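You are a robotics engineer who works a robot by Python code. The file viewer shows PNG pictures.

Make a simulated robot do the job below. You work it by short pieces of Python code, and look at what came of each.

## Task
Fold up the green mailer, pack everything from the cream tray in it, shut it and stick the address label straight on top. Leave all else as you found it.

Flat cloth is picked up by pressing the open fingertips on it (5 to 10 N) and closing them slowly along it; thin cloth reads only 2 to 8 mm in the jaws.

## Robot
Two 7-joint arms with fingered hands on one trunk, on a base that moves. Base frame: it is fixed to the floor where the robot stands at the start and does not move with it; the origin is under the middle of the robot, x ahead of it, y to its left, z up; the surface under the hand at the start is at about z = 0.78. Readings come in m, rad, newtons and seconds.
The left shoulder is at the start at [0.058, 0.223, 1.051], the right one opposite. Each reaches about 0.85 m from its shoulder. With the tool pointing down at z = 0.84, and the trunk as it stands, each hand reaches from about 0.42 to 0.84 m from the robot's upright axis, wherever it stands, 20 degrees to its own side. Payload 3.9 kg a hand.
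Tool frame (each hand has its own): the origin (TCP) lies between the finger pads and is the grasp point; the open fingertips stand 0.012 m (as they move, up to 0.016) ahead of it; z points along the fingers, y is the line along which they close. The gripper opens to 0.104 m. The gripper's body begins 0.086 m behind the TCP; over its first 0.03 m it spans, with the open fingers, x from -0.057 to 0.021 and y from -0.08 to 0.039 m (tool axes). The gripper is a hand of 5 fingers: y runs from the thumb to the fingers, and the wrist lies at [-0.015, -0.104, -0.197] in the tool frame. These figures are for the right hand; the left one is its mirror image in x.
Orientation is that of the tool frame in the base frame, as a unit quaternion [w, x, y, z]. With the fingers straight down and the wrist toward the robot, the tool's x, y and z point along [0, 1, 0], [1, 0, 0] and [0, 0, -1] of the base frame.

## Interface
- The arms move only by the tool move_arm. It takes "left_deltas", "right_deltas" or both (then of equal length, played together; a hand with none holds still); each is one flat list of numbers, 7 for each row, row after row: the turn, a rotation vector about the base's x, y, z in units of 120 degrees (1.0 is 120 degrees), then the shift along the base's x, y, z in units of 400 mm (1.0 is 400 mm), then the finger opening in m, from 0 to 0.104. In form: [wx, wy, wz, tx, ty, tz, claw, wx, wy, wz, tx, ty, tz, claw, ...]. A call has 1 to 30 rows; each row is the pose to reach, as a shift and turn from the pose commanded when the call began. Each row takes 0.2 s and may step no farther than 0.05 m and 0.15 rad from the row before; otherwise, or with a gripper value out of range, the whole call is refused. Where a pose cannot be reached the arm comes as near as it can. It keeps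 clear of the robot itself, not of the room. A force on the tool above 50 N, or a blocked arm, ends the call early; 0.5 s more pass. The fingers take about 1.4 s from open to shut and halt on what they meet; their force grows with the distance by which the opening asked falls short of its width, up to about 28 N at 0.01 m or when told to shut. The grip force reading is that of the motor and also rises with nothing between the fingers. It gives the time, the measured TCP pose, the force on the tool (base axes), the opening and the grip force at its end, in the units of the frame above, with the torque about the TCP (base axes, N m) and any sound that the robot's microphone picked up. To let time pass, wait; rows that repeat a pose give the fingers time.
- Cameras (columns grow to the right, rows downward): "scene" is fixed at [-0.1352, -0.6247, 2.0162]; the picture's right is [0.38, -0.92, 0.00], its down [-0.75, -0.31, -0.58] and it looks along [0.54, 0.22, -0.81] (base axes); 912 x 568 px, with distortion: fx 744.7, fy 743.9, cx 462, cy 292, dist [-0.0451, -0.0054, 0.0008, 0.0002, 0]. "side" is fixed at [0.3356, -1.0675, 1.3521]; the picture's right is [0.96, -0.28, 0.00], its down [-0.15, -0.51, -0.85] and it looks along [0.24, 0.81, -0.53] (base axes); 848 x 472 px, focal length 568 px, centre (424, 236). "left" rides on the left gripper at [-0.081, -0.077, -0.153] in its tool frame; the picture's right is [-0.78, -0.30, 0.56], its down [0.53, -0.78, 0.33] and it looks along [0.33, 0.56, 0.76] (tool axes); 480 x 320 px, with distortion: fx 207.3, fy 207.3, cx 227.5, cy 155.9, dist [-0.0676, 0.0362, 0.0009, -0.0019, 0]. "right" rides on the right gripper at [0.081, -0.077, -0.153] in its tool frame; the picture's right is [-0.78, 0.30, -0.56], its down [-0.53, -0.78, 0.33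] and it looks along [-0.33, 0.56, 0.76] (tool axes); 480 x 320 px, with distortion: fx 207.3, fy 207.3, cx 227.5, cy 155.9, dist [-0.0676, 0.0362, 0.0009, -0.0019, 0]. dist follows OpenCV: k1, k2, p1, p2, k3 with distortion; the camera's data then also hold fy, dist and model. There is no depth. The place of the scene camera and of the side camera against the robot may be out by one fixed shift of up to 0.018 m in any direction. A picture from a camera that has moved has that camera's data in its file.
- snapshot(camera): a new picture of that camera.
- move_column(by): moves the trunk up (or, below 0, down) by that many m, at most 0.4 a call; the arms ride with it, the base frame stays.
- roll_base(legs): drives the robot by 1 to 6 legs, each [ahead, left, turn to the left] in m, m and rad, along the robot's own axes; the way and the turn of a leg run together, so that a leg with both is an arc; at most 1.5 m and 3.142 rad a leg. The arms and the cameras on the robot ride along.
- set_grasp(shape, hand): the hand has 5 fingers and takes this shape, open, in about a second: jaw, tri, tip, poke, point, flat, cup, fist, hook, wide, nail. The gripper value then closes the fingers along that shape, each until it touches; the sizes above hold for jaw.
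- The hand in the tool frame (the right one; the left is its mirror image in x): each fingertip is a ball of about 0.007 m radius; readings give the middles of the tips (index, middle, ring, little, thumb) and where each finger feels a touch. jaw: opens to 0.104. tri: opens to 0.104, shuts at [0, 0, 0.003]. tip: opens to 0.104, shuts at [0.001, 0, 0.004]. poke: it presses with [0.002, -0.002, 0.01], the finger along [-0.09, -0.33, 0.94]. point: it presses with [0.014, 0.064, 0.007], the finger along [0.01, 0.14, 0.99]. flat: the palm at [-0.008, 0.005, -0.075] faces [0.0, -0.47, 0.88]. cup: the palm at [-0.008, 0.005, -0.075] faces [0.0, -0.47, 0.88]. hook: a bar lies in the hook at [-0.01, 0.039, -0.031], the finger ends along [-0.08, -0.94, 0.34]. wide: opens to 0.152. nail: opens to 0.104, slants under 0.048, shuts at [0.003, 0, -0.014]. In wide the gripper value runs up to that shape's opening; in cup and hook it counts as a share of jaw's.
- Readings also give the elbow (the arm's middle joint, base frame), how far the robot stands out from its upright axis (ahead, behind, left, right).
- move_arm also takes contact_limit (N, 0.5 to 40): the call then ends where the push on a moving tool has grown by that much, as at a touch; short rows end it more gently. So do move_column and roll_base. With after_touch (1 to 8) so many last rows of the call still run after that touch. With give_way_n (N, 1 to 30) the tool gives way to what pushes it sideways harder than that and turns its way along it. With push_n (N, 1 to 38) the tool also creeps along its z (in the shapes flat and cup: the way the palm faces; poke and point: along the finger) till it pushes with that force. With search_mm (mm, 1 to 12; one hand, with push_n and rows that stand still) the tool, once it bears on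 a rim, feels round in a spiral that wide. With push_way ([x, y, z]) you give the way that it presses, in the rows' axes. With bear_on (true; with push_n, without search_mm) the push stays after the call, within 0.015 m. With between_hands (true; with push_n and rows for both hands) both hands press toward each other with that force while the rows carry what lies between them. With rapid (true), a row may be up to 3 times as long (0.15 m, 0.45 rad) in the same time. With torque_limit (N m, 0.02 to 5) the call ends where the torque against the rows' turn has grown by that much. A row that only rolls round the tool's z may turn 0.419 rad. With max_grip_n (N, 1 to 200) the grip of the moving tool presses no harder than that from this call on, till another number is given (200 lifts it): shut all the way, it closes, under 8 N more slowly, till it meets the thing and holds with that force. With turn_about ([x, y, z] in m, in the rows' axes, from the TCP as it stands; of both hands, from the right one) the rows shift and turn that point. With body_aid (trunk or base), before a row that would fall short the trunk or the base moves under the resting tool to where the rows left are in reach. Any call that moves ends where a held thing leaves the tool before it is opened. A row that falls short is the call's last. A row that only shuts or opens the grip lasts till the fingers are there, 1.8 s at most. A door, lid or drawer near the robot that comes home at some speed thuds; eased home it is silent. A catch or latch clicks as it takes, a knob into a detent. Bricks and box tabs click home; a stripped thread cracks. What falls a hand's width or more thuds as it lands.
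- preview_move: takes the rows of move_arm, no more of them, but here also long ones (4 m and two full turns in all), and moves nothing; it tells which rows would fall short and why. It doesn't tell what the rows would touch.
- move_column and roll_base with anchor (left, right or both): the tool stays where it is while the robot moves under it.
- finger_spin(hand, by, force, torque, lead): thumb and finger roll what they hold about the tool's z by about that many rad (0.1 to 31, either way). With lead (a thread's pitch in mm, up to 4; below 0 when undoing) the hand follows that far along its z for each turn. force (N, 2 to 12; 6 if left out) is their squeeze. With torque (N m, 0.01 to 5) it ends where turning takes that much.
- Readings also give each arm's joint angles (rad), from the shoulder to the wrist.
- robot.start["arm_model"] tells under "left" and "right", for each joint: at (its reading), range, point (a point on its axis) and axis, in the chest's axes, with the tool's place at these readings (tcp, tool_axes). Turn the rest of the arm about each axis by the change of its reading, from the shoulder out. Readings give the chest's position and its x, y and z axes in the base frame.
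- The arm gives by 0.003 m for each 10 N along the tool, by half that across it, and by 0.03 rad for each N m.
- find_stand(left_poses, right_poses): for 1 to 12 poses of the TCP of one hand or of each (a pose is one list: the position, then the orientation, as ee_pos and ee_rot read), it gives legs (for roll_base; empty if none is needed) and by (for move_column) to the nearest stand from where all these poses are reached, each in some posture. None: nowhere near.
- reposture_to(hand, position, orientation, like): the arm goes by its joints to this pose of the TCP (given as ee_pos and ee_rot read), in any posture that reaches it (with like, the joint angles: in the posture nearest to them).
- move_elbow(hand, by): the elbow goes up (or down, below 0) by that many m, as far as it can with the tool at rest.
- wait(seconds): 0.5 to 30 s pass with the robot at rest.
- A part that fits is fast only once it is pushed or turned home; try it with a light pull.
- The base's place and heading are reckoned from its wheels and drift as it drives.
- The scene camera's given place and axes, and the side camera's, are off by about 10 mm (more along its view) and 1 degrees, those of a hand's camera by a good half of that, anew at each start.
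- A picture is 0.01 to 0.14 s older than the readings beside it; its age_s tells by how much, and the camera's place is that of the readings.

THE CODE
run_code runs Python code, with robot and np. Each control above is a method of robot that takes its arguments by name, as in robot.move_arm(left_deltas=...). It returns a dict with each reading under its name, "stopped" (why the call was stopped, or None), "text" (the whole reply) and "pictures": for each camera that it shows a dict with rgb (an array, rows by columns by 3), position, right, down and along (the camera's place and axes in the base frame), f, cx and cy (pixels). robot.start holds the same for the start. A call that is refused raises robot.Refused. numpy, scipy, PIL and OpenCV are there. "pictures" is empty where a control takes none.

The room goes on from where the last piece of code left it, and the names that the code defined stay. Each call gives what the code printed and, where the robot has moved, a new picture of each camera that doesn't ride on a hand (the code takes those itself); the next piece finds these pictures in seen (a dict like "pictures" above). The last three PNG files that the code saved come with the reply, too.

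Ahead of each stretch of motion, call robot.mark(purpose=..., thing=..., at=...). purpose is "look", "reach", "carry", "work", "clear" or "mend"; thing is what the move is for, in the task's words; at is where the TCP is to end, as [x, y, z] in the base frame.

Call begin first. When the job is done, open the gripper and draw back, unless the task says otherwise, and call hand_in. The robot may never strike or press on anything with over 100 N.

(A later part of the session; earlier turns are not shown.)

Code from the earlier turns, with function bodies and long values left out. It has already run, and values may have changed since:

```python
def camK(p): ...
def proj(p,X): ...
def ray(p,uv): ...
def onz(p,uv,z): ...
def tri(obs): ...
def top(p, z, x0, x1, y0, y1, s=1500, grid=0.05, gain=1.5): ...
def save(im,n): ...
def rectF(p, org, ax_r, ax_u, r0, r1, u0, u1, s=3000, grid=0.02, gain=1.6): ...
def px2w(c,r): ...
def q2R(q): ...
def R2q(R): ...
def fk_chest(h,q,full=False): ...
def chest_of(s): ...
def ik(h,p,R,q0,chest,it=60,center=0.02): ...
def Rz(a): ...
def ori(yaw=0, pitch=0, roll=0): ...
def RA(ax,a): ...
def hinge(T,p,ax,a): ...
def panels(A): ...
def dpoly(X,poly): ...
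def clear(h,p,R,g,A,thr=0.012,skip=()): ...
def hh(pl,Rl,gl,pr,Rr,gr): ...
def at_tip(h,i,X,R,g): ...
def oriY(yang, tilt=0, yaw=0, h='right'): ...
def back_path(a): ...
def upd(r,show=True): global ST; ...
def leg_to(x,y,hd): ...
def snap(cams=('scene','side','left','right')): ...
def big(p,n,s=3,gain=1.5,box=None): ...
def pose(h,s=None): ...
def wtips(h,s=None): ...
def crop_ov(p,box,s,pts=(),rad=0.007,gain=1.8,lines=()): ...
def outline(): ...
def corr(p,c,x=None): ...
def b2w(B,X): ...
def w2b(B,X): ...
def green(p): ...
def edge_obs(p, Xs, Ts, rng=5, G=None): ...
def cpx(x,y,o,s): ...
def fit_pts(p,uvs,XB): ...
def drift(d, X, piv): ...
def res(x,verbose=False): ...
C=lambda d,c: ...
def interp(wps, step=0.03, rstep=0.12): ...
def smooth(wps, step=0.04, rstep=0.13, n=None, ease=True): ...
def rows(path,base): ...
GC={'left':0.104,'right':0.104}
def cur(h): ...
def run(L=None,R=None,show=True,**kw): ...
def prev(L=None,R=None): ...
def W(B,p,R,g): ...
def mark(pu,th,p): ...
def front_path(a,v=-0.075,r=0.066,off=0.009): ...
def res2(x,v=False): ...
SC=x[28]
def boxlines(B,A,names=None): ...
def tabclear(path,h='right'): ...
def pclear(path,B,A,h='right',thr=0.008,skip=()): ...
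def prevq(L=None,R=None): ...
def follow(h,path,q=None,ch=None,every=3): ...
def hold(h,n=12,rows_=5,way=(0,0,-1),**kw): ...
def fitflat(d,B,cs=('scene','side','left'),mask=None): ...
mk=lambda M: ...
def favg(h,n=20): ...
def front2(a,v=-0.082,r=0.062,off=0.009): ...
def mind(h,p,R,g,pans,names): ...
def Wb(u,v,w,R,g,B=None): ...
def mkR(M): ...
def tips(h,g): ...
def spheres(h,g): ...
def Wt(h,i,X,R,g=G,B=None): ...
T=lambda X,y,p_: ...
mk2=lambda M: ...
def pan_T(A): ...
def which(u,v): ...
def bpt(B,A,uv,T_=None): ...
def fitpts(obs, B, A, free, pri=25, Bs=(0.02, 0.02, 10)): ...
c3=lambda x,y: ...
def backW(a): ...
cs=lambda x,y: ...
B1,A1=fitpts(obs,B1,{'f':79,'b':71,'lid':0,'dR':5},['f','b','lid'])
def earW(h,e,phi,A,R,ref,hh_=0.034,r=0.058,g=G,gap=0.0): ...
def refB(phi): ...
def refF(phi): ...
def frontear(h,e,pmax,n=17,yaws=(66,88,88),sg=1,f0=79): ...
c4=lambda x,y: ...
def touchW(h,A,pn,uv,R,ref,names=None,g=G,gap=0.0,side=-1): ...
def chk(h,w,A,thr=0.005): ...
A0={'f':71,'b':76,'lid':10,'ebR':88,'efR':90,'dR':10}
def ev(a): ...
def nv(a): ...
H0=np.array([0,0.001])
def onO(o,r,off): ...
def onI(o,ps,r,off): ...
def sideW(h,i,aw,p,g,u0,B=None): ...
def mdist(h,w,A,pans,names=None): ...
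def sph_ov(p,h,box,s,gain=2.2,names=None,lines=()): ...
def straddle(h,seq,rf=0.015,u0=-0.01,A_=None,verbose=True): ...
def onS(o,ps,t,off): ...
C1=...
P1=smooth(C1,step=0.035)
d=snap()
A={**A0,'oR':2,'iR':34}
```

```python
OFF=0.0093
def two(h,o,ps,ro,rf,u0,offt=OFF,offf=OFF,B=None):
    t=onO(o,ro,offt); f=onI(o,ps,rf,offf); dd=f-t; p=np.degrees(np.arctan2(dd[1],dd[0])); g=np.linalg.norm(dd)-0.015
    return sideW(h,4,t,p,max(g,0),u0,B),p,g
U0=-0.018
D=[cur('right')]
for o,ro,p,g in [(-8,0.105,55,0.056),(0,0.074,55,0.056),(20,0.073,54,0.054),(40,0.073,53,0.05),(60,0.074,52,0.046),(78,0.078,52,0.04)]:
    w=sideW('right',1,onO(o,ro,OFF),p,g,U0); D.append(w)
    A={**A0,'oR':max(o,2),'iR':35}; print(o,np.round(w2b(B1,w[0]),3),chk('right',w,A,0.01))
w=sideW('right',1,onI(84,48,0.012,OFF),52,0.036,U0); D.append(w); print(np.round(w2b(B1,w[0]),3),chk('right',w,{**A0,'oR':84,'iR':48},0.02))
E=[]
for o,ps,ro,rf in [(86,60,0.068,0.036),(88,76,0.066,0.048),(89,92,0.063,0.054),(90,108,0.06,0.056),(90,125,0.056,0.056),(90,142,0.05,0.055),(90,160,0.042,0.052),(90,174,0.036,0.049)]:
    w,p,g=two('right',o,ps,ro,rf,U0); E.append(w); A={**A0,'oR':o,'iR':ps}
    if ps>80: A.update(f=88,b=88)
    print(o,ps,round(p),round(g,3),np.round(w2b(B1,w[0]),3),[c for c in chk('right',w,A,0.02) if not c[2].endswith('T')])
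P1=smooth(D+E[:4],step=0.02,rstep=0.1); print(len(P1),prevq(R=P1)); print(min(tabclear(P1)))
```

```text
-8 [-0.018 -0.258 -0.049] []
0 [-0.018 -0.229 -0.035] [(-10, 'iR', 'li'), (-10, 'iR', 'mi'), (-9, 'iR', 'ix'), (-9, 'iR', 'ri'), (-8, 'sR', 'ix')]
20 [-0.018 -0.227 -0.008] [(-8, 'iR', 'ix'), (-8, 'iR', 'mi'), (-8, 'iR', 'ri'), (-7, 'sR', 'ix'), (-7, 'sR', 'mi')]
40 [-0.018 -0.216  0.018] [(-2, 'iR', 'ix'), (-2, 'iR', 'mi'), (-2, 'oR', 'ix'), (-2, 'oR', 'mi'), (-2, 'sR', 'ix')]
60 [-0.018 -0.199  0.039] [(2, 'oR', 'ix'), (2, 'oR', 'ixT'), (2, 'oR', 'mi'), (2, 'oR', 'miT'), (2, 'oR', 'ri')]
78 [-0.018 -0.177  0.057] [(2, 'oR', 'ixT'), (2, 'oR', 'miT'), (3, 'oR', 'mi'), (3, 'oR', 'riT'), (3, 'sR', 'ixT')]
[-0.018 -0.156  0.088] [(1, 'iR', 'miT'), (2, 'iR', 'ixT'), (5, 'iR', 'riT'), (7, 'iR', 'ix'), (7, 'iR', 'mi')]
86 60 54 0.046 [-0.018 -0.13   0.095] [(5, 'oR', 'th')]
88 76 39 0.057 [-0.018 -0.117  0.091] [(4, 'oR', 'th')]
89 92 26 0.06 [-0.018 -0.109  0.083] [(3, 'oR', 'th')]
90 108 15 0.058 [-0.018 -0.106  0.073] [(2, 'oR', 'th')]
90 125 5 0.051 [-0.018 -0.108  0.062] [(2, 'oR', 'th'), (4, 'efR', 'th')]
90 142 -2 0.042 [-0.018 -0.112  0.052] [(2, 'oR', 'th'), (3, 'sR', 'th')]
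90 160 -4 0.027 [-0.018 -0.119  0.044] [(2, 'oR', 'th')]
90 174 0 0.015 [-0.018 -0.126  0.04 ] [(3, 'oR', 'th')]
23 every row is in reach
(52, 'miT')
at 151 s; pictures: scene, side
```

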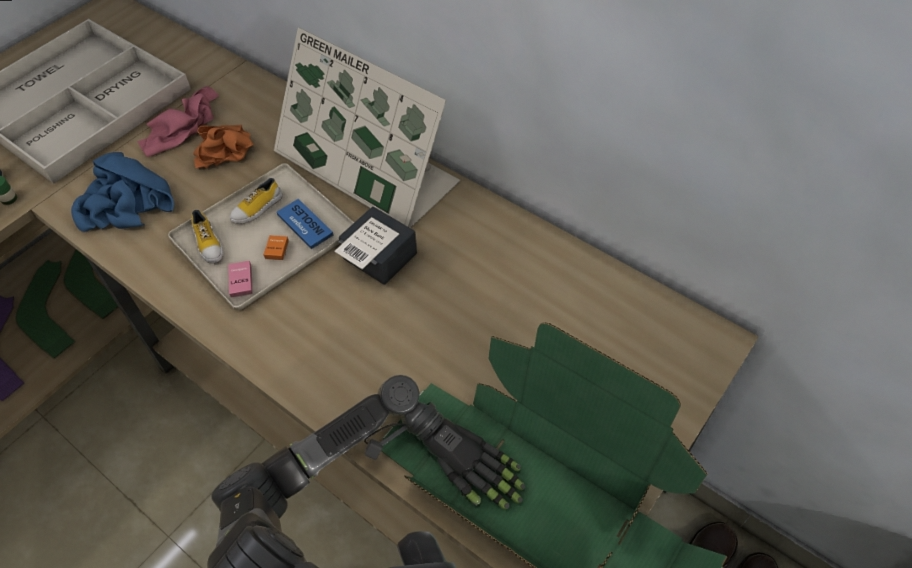

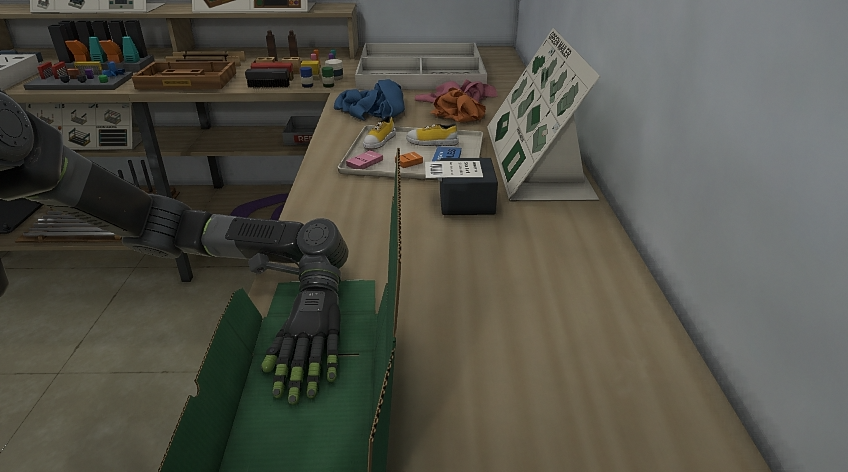

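```python
D=[cur('right')]
for o,ro,p,g in [(-6,0.125,55,0.056),(-3,0.086,55,0.056),(16,0.08,54,0.054),(38,0.077,53,0.05),(60,0.076,52,0.046),(78,0.079,52,0.04)]:
    D.append(sideW('right',1,onO(o,ro,OFF),p,g,U0))
D.append(sideW('right',1,onI(84,48,0.012,OFF),52,0.04,U0))
P1=smooth(D+E[:4],step=0.018,rstep=0.1)
mark('work','right side wall of the mailer: raise and roll it over the ears',E[3][0])
r=run(R=P1)
d=snap()
A={**A0,'oR':90,'iR':108,'f':86,'b':86}
save(crop_ov(C(d,'right'),(0,0,480,320),2.5,wtips('right'),lines=boxlines(B1,A,['oR','iR','sR','f'])),'r.png')
save(crop_ov(C(d,'left'),(100,0,280,130),6,(),gain=2.5,lines=boxlines(B1,A,['iR','efR','ebR'])),'l.png')
save(crop_ov(C(d,'left'),(100,0,280,130),6,(),gain=3),'l2.png')
```

```text
t 156.6 stopped: None
  left [0.3177, -0.4308, 0.7205] F [4.6, 0.0, 31.6] M [-0.75, 0.73, -0.13] g 0.0959 0.1 el [0.1191, -0.1162, 0.8462]
  right [0.2707, -0.6657, 0.878] F [-5.8, -11.5, 43.7] M [1.69, -0.19, 0.21] g 0.0577 0.1 el [-0.0046, -0.955, 0.9267]
  | left_touch: [[-0.0122, 0.0936, -0.0201], [0.0112, 0.1021, -0.0146], [0.0326, 0.0948, -0.0201], -, [-0.0241, 0.0026, -0.0682]]
  | right_touch: [[0.0095, 0.038, 0.0105], [-0.007, 0.0351, 0.011], -, -, -]
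  | right joints allow a turn about the tool's z of: [3.142, -2.618]
at 157 s; pictures: scene, side, r.png, l.png, l2.png
```

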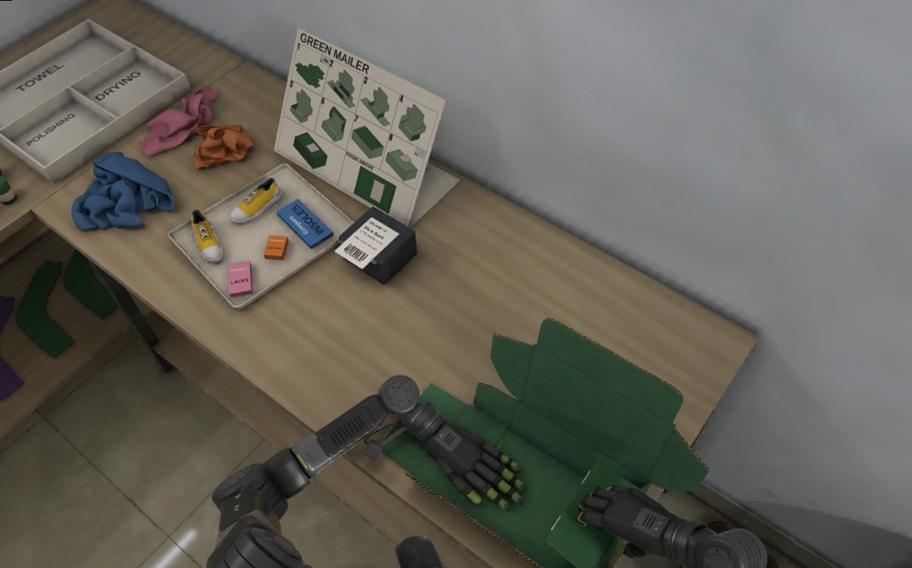

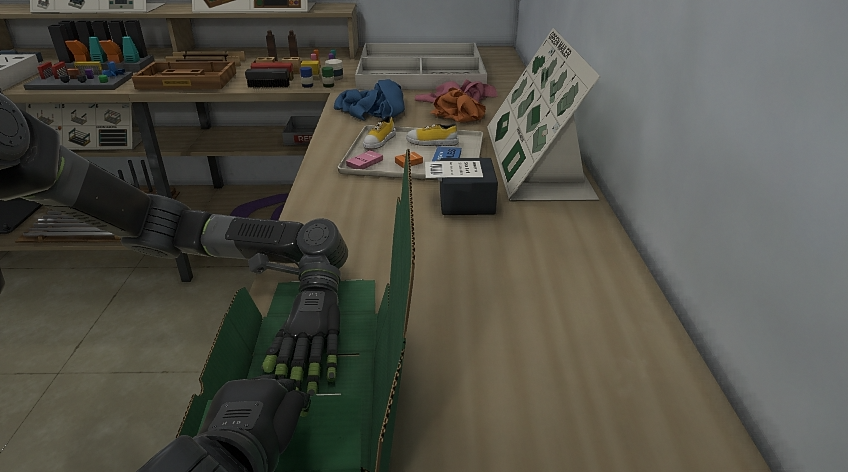

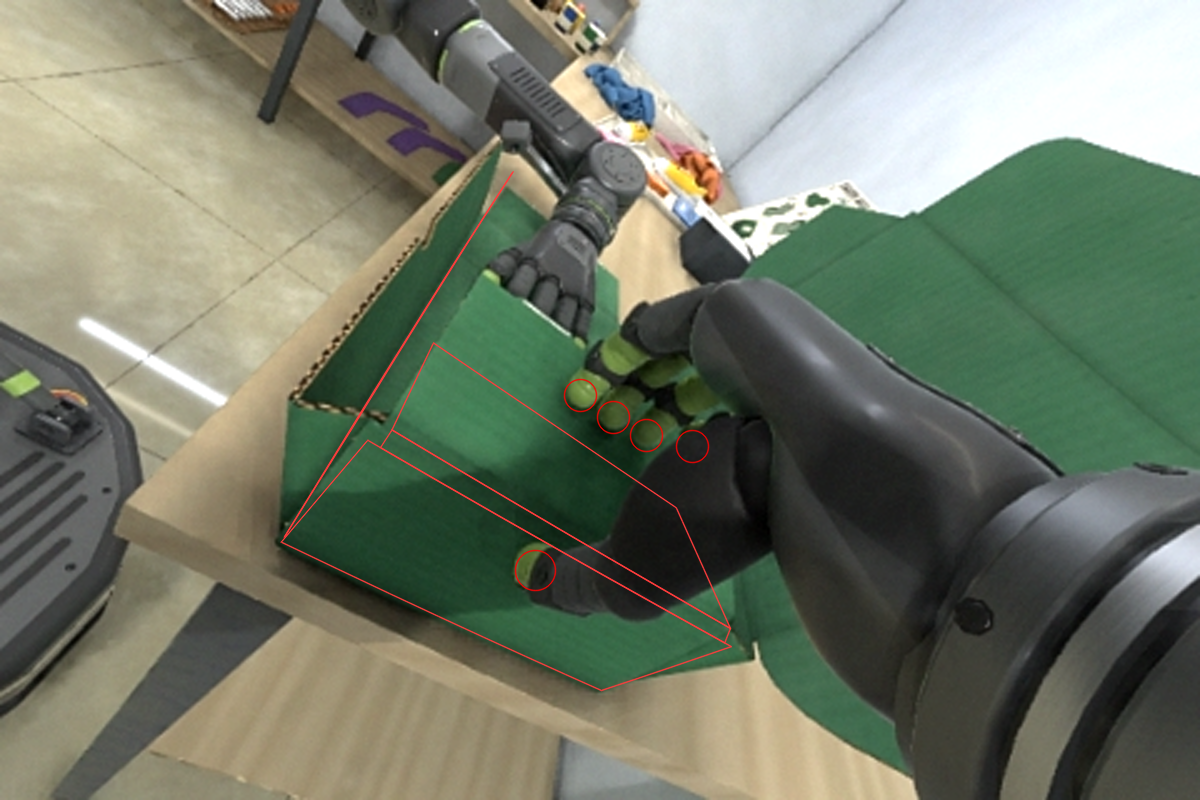

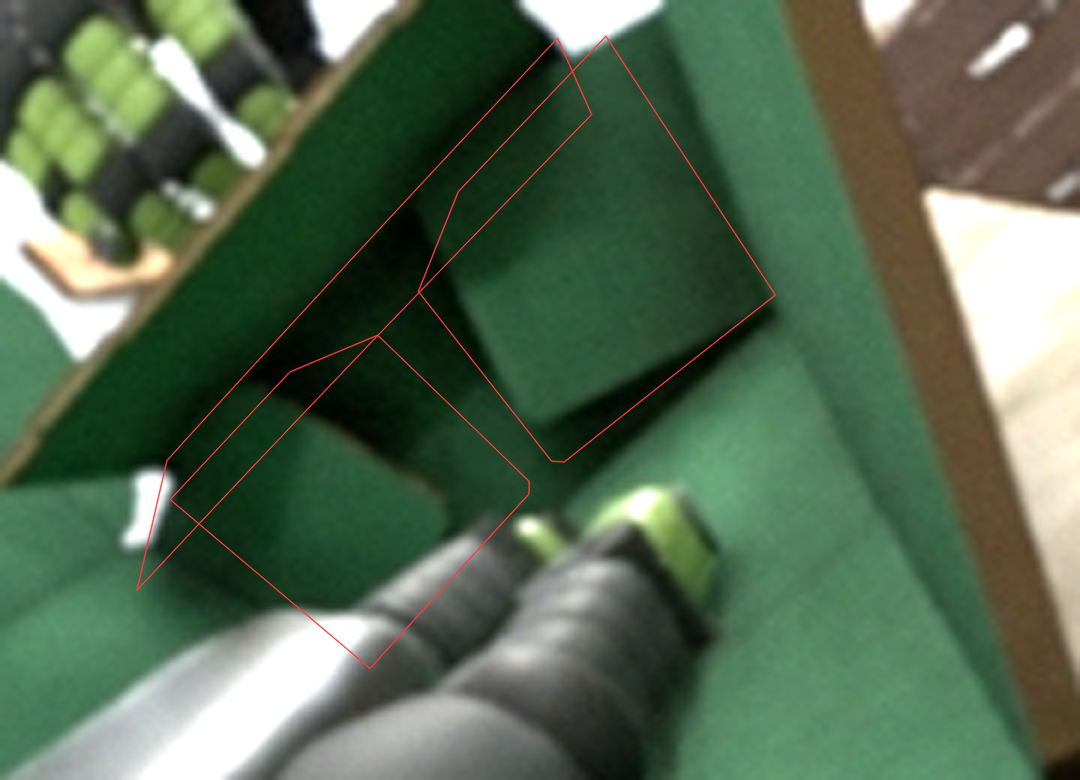

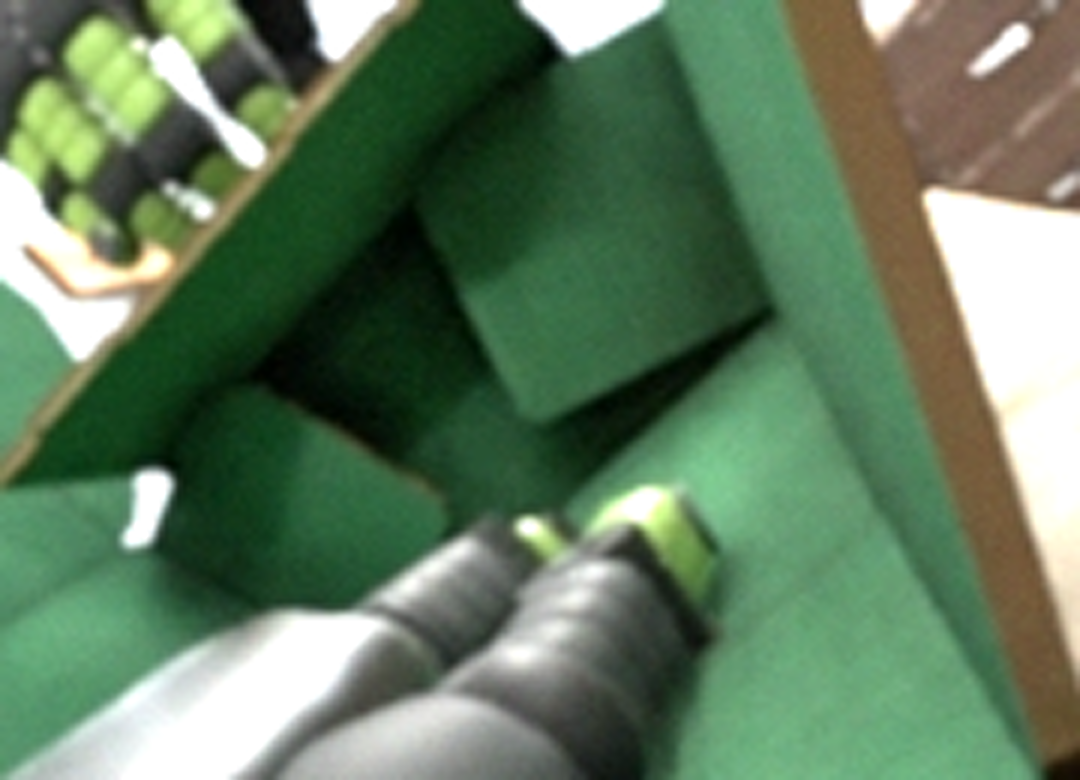

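```python
pl=C(d,'left'); pr=C(d,'right'); ps_=C(d,'scene'); pd=C(d,'side')
L_=lambda x,y:cpx(x,y,(100,0),6); R_=lambda x,y:cpx(x,y,(0,0),2.5)
obs=[(pl,(-.0915,-.2125),L_(535,425)),(pl,(-.152,-.2135),L_(412,200)),(pl,(.152,-.2135),L_(255,382)),(pl,(.0915,-.2125),L_(447,505)),
 (pr,(-.170,-.1305),R_(294,398)),(pr,(-.081,-.305),R_(484,272)),(pr,(-.0875,-.217),R_(381,425)),(pr,(-.0875,-.133),R_(283,541)),(ps_,(-.081,-.305),(545,541)),(ps_,(.081,-.305),(601,459)),(pl,(.170,-.1305),L_(160,552))]
Bf,Af=fitpts(obs,B1,{**A0,'oR':95,'iR':70,'efR':120,'ebR':120},['f','b','oR','iR','efR','ebR'],Bs=(0.002,0.002,0.7))
save(crop_ov(pr,(100,90,240,230),8,(),gain=2.4,lines=boxlines(Bf,Af,['oR','iR','sR','efR'])),'r.png')
save(crop_ov(pr,(130,130,190,190),16,(),gain=2.6),'r2.png')
save(crop_ov(ps_,(520,420,720,568),5,(),gain=2.2,lines=boxlines(Bf,Af,['iR','ebR','b','f'])),'s.png')
```

```text
B [  0.3125  -0.5628 -13.2877   0.7819] {'f': 73.3, 'b': 74.7, 'lid': 10.0, 'ebR': 116.3, 'efR': 111.7, 'dR': 10.0, 'oR': 94.6, 'iR': 74.0} res [1.8 1.3 1.2 0.3 1.6 1.9 1.9 0.5 0.7 2.8 4.3]
at 157 s; pictures: r.png, r2.png, s.png
```

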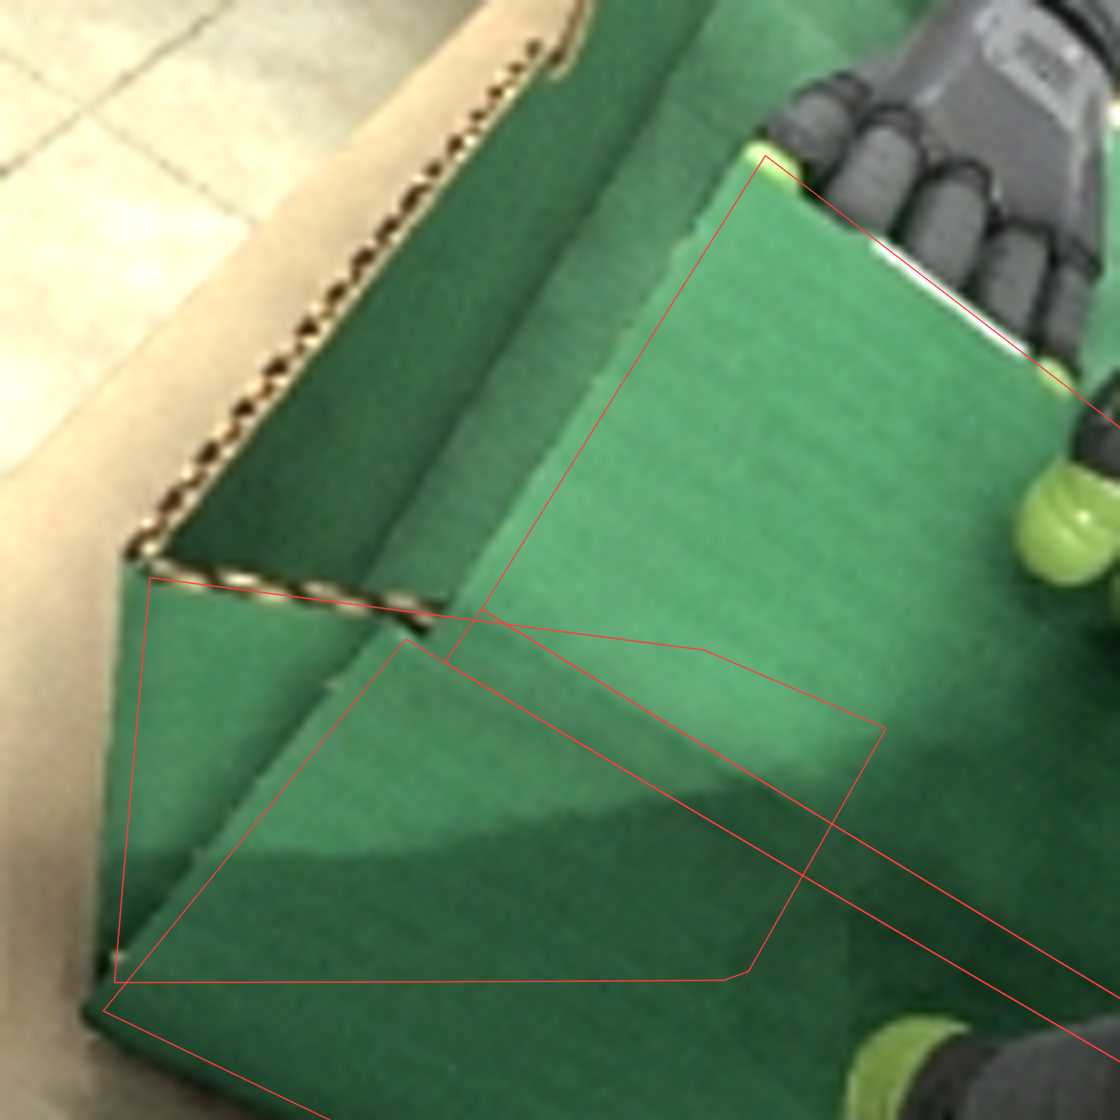

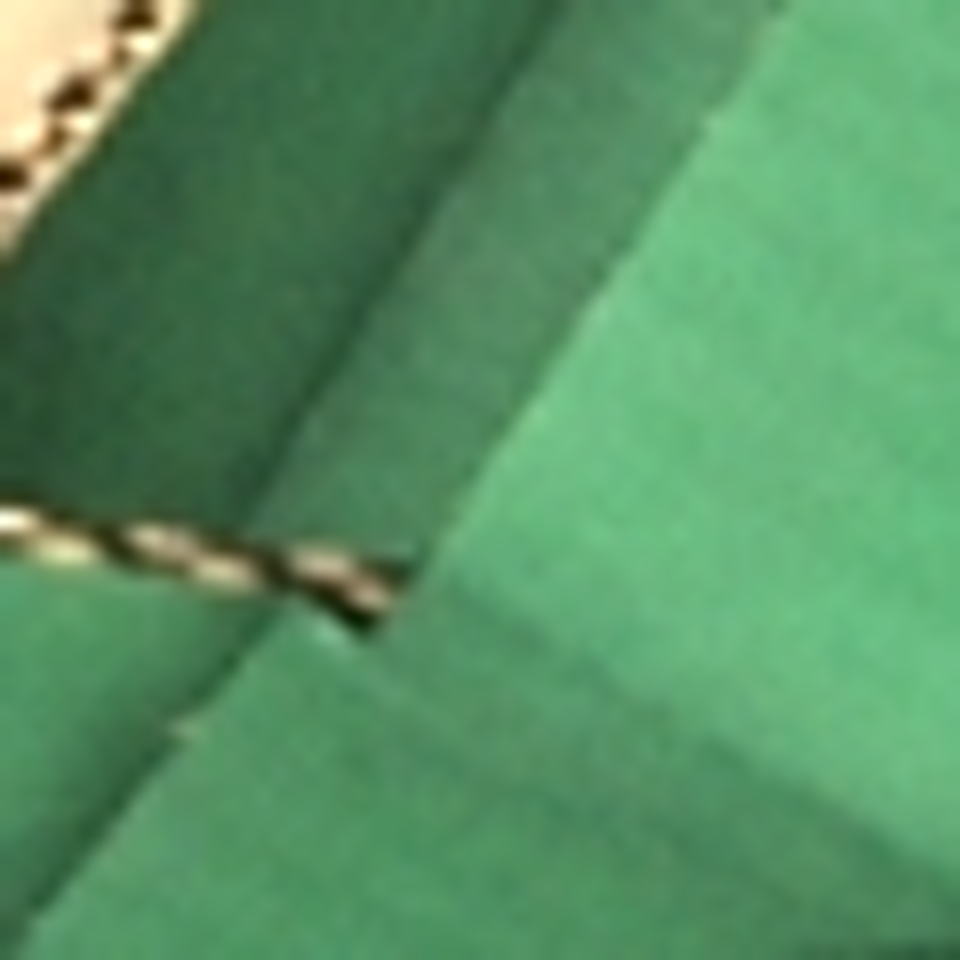

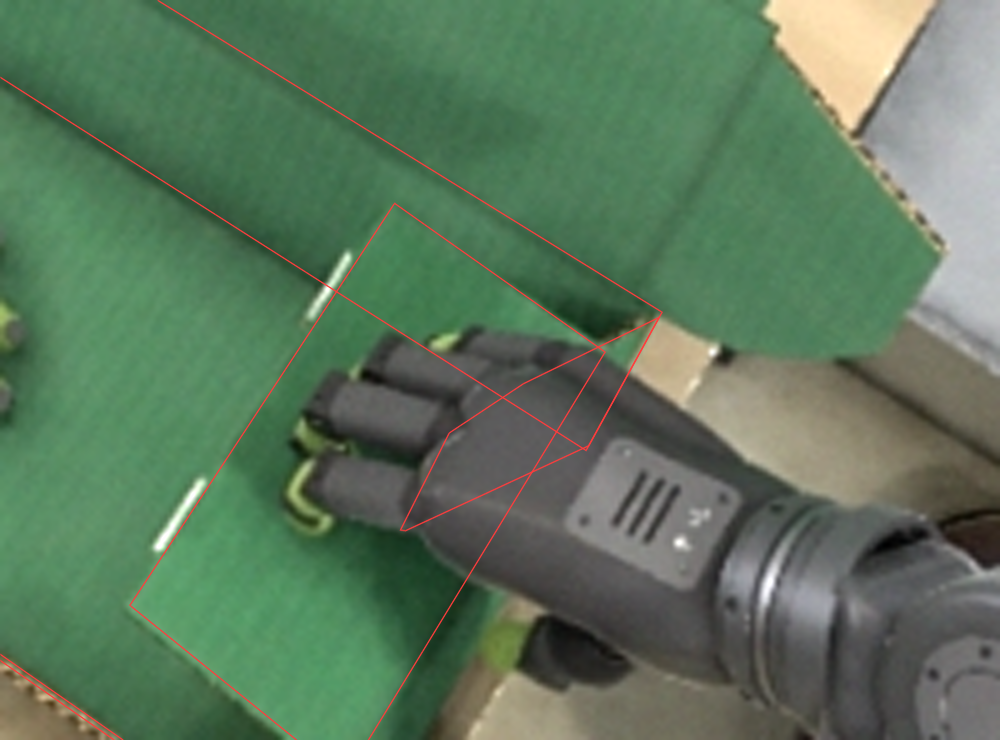

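```python
CMD={'right':E[3][:2]}
def run(L=None,R=None,show=True,base=None,**kw):
    paths={h:list(v) for h,v in (('left',L),('right',R)) if v is not None}
    n=max(len(v) for v in paths.values())
    for v in paths.values(): v+= [v[-1]]*(n-len(v))
    b={h:(CMD[h] if (base=='cmd' or (base and h in base)) and CMD.get(h) is not None else pose(h)) for h in paths}; nc=int(np.ceil(n/30)); cs=int(np.ceil(n/nc))
    for i in range(0,n,cs):
        a={h+'_deltas':rows(v[i:i+cs],b[h]) for h,v in paths.items()}
        r=upd(robot.move_arm(**a,**kw),show)
        for h,v in paths.items(): b[h]=v[min(i+cs,n)-1][:2]; GC[h]=v[min(i+cs,n)-1][2]; CMD[h]=b[h]
        if r['stopped']:
            for h in paths: CMD[h]=None
            break
    return r
wa,p,g=two('right',90,72,0.066,0.062,U0); print(p,g,w2b(B1,wa[0]))
wb,p,g=two('right',87.5,50,0.07,0.071,U0); print(p,g,w2b(B1,wb[0]))
P1=smooth([E[3],wa,wb],step=0.015,rstep=0.1); print(len(P1))
mark('mend','right inner wall of the mailer: ease it off the ears',wb[0])
r=run(R=P1,base='cmd')
d=snap()
A={**A0,'oR':87.5,'iR':50,'f':73,'b':74}
save(crop_ov(C(d,'right'),(0,0,480,320),2.5,wtips('right'),lines=boxlines(B1,A,['oR','iR','sR','efR'])),'r.png')
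save(crop_ov(C(d,'left'),(100,0,280,130),6,(),gain=2.8,lines=boxlines(B1,A,['iR','efR','ebR'])),'l.png')
```

```text
36.142473738837154 0.07066711716968496 [-0.018      -0.10757715  0.09443186]
52.45575599972182 0.07893466144216756 [-0.018      -0.11709868  0.10952937]
7
t 159.4 stopped: None
  left [0.3168, -0.4302, 0.7215] F [-1.0, 1.2, 32.9] M [-0.72, 0.41, 0.07] g 0.0 0.0 el [0.1158, -0.1129, 0.8448]
  right [0.2673, -0.6734, 0.8913] F [1.5, -1.8, 0.4] M [0.0, -0.01, -0.01] g 0.0774 0.1 el [-0.0613, -0.9263, 0.861]
  | left_touch: [[-0.0115, 0.0944, -0.0214], [0.0121, 0.1041, -0.0173], [0.0331, 0.0959, -0.0197], -, [-0.0217, 0.0028, -0.0674]]
  | right_touch: [-, [-0.0074, 0.0477, 0.0123], -, -, [-0.0001, -0.0431, 0.0077]]
  | right joints allow a turn about the tool's z of: [0.873, -2.269]
at 159 s; pictures: scene, side, r.png, l.png
```

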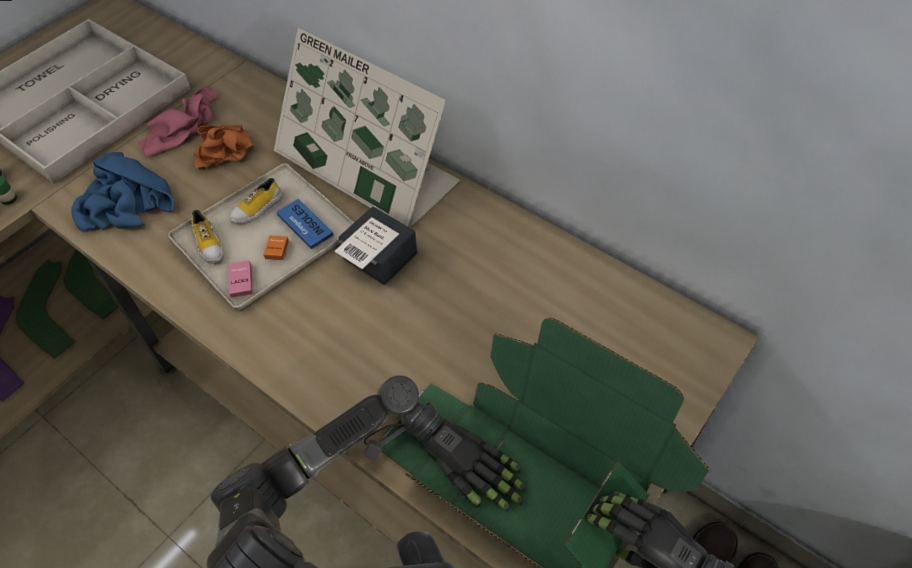

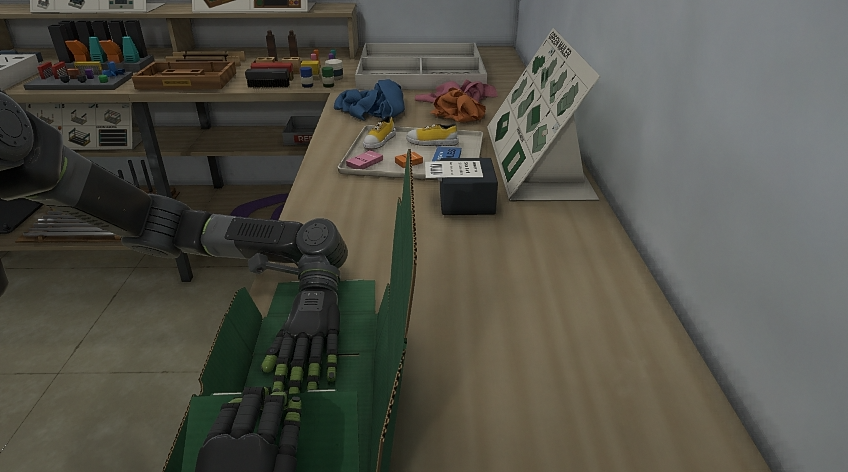

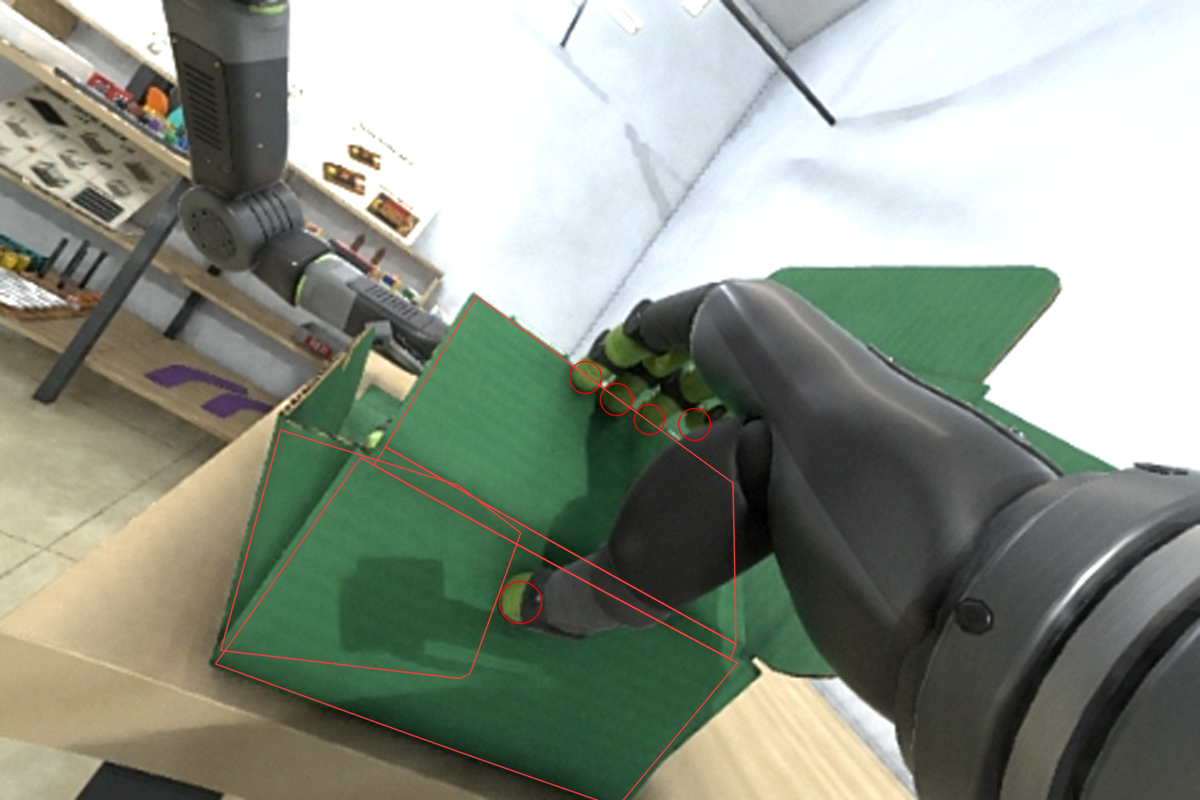

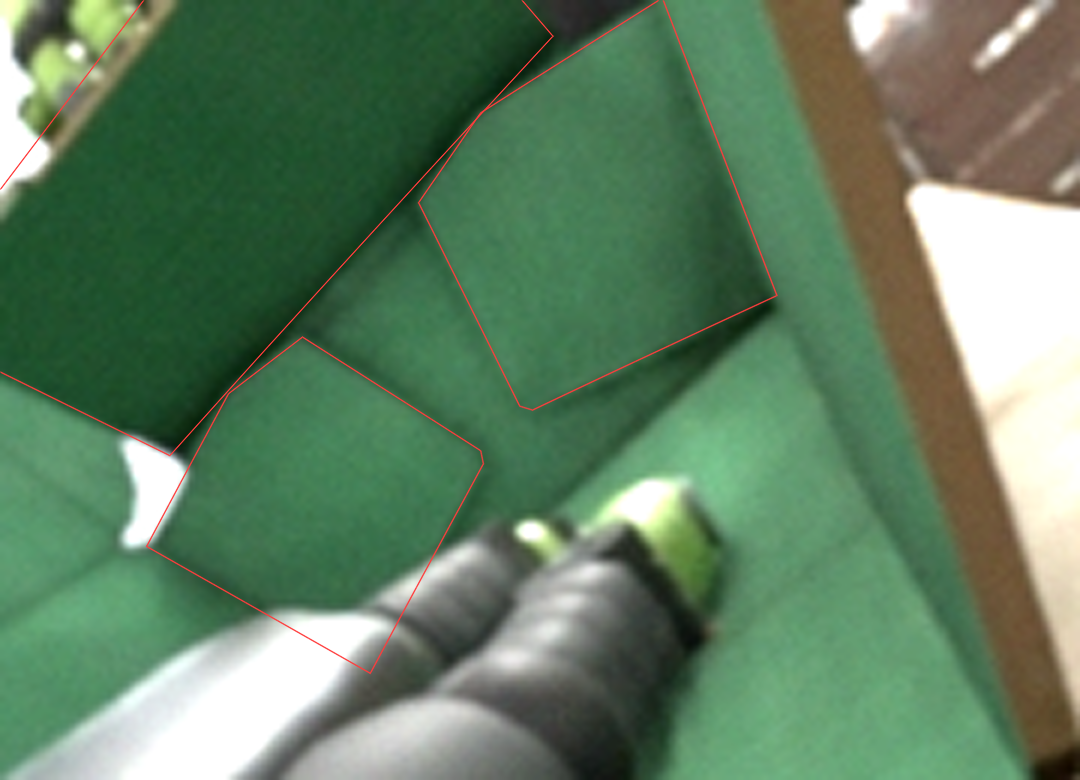

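```python
F1=[wb]
for o,ps,ro,rf in [(87.5,62,0.07,0.068),(88,76,0.068,0.064),(88.5,90,0.065,0.06),(89,104,0.062,0.057),(89.5,120,0.058,0.055)]:
    w,p,g=two('right',o,ps,ro,rf,U0); F1.append(w); print(round(p),round(g,3),np.round(w2b(B1,w[0]),3))
P1=smooth(F1,step=0.006,rstep=0.07,ease=False); print(len(P1))
mark('work','right inner wall of the mailer: roll it over the ears',F1[-1][0])
r=run(R=P1,base='cmd',contact_limit=7)
def lookR(A):
    global d
    d=snap()
    save(crop_ov(C(d,'right'),(0,0,480,320),2.5,wtips('right'),lines=boxlines(B1,A,['oR','iR','sR'])),'r.png')
    save(crop_ov(C(d,'left'),(100,0,280,130),6,(),gain=2.8,lines=boxlines(B1,A,['iR','efR','ebR'])),'l.png')
    print(np.round(w2b(B1,pose('right')[0]),4),np.round([w2b(B1,t) for t in wtips('right')],4))
lookR({**A0,'oR':89,'iR':100,'f':74,'b':74})
```

```text
43 0.075 [-0.018 -0.113  0.103]
34 0.071 [-0.018 -0.109  0.095]
25 0.066 [-0.018 -0.107  0.085]
17 0.06 [-0.018 -0.107  0.076]
8 0.053 [-0.018 -0.108  0.066]
12
t 161.4 stopped: stopped in row 8 (right hand): the force on the tool changed by as much as was asked; the commanded pose now lies on the row's line, as far along as the tool got
  left [0.3173, -0.4299, 0.7212] F [1.6, -0.7, 32.2] M [-0.76, 0.53, -0.08] g 0.0 0.0 el [0.1158, -0.1164, 0.8416]
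  right [0.2697, -0.6657, 0.8775] F [-0.1, -1.9, 0.1] M [0.05, 0.01, 0.02] g 0.0583 5.4 el [-0.03, -0.9511, 0.9032]
  | left_touch: [[-0.0121, 0.0938, -0.02], [0.0116, 0.1037, -0.0151], [0.033, 0.0952, -0.0205], -, [-0.0246, 0.003, -0.0676]]
  | right_touch: [[0.0099, 0.0391, 0.0112], [-0.0081, 0.0398, 0.0117], -, -, [0.0007, -0.0288, 0.0061]]
  | right joints allow a turn about the tool's z of: [3.316, -2.443]
  | stopped in row 8 (right hand): the force on the tool changed by as much as was asked; the commanded pose now lies on the row's line, as far along as the tool got
[-0.0179 -0.1096  0.0956] [[-0.0246 -0.0761  0.1112]
 [-0.0066 -0.0738  0.1129]
 [ 0.0109 -0.0761  0.1161]
 [ 0.0241 -0.082   0.1262]
 [-0.018  -0.1372  0.0756]]
at 162 s; pictures: scene, side, r.png, l.png
```

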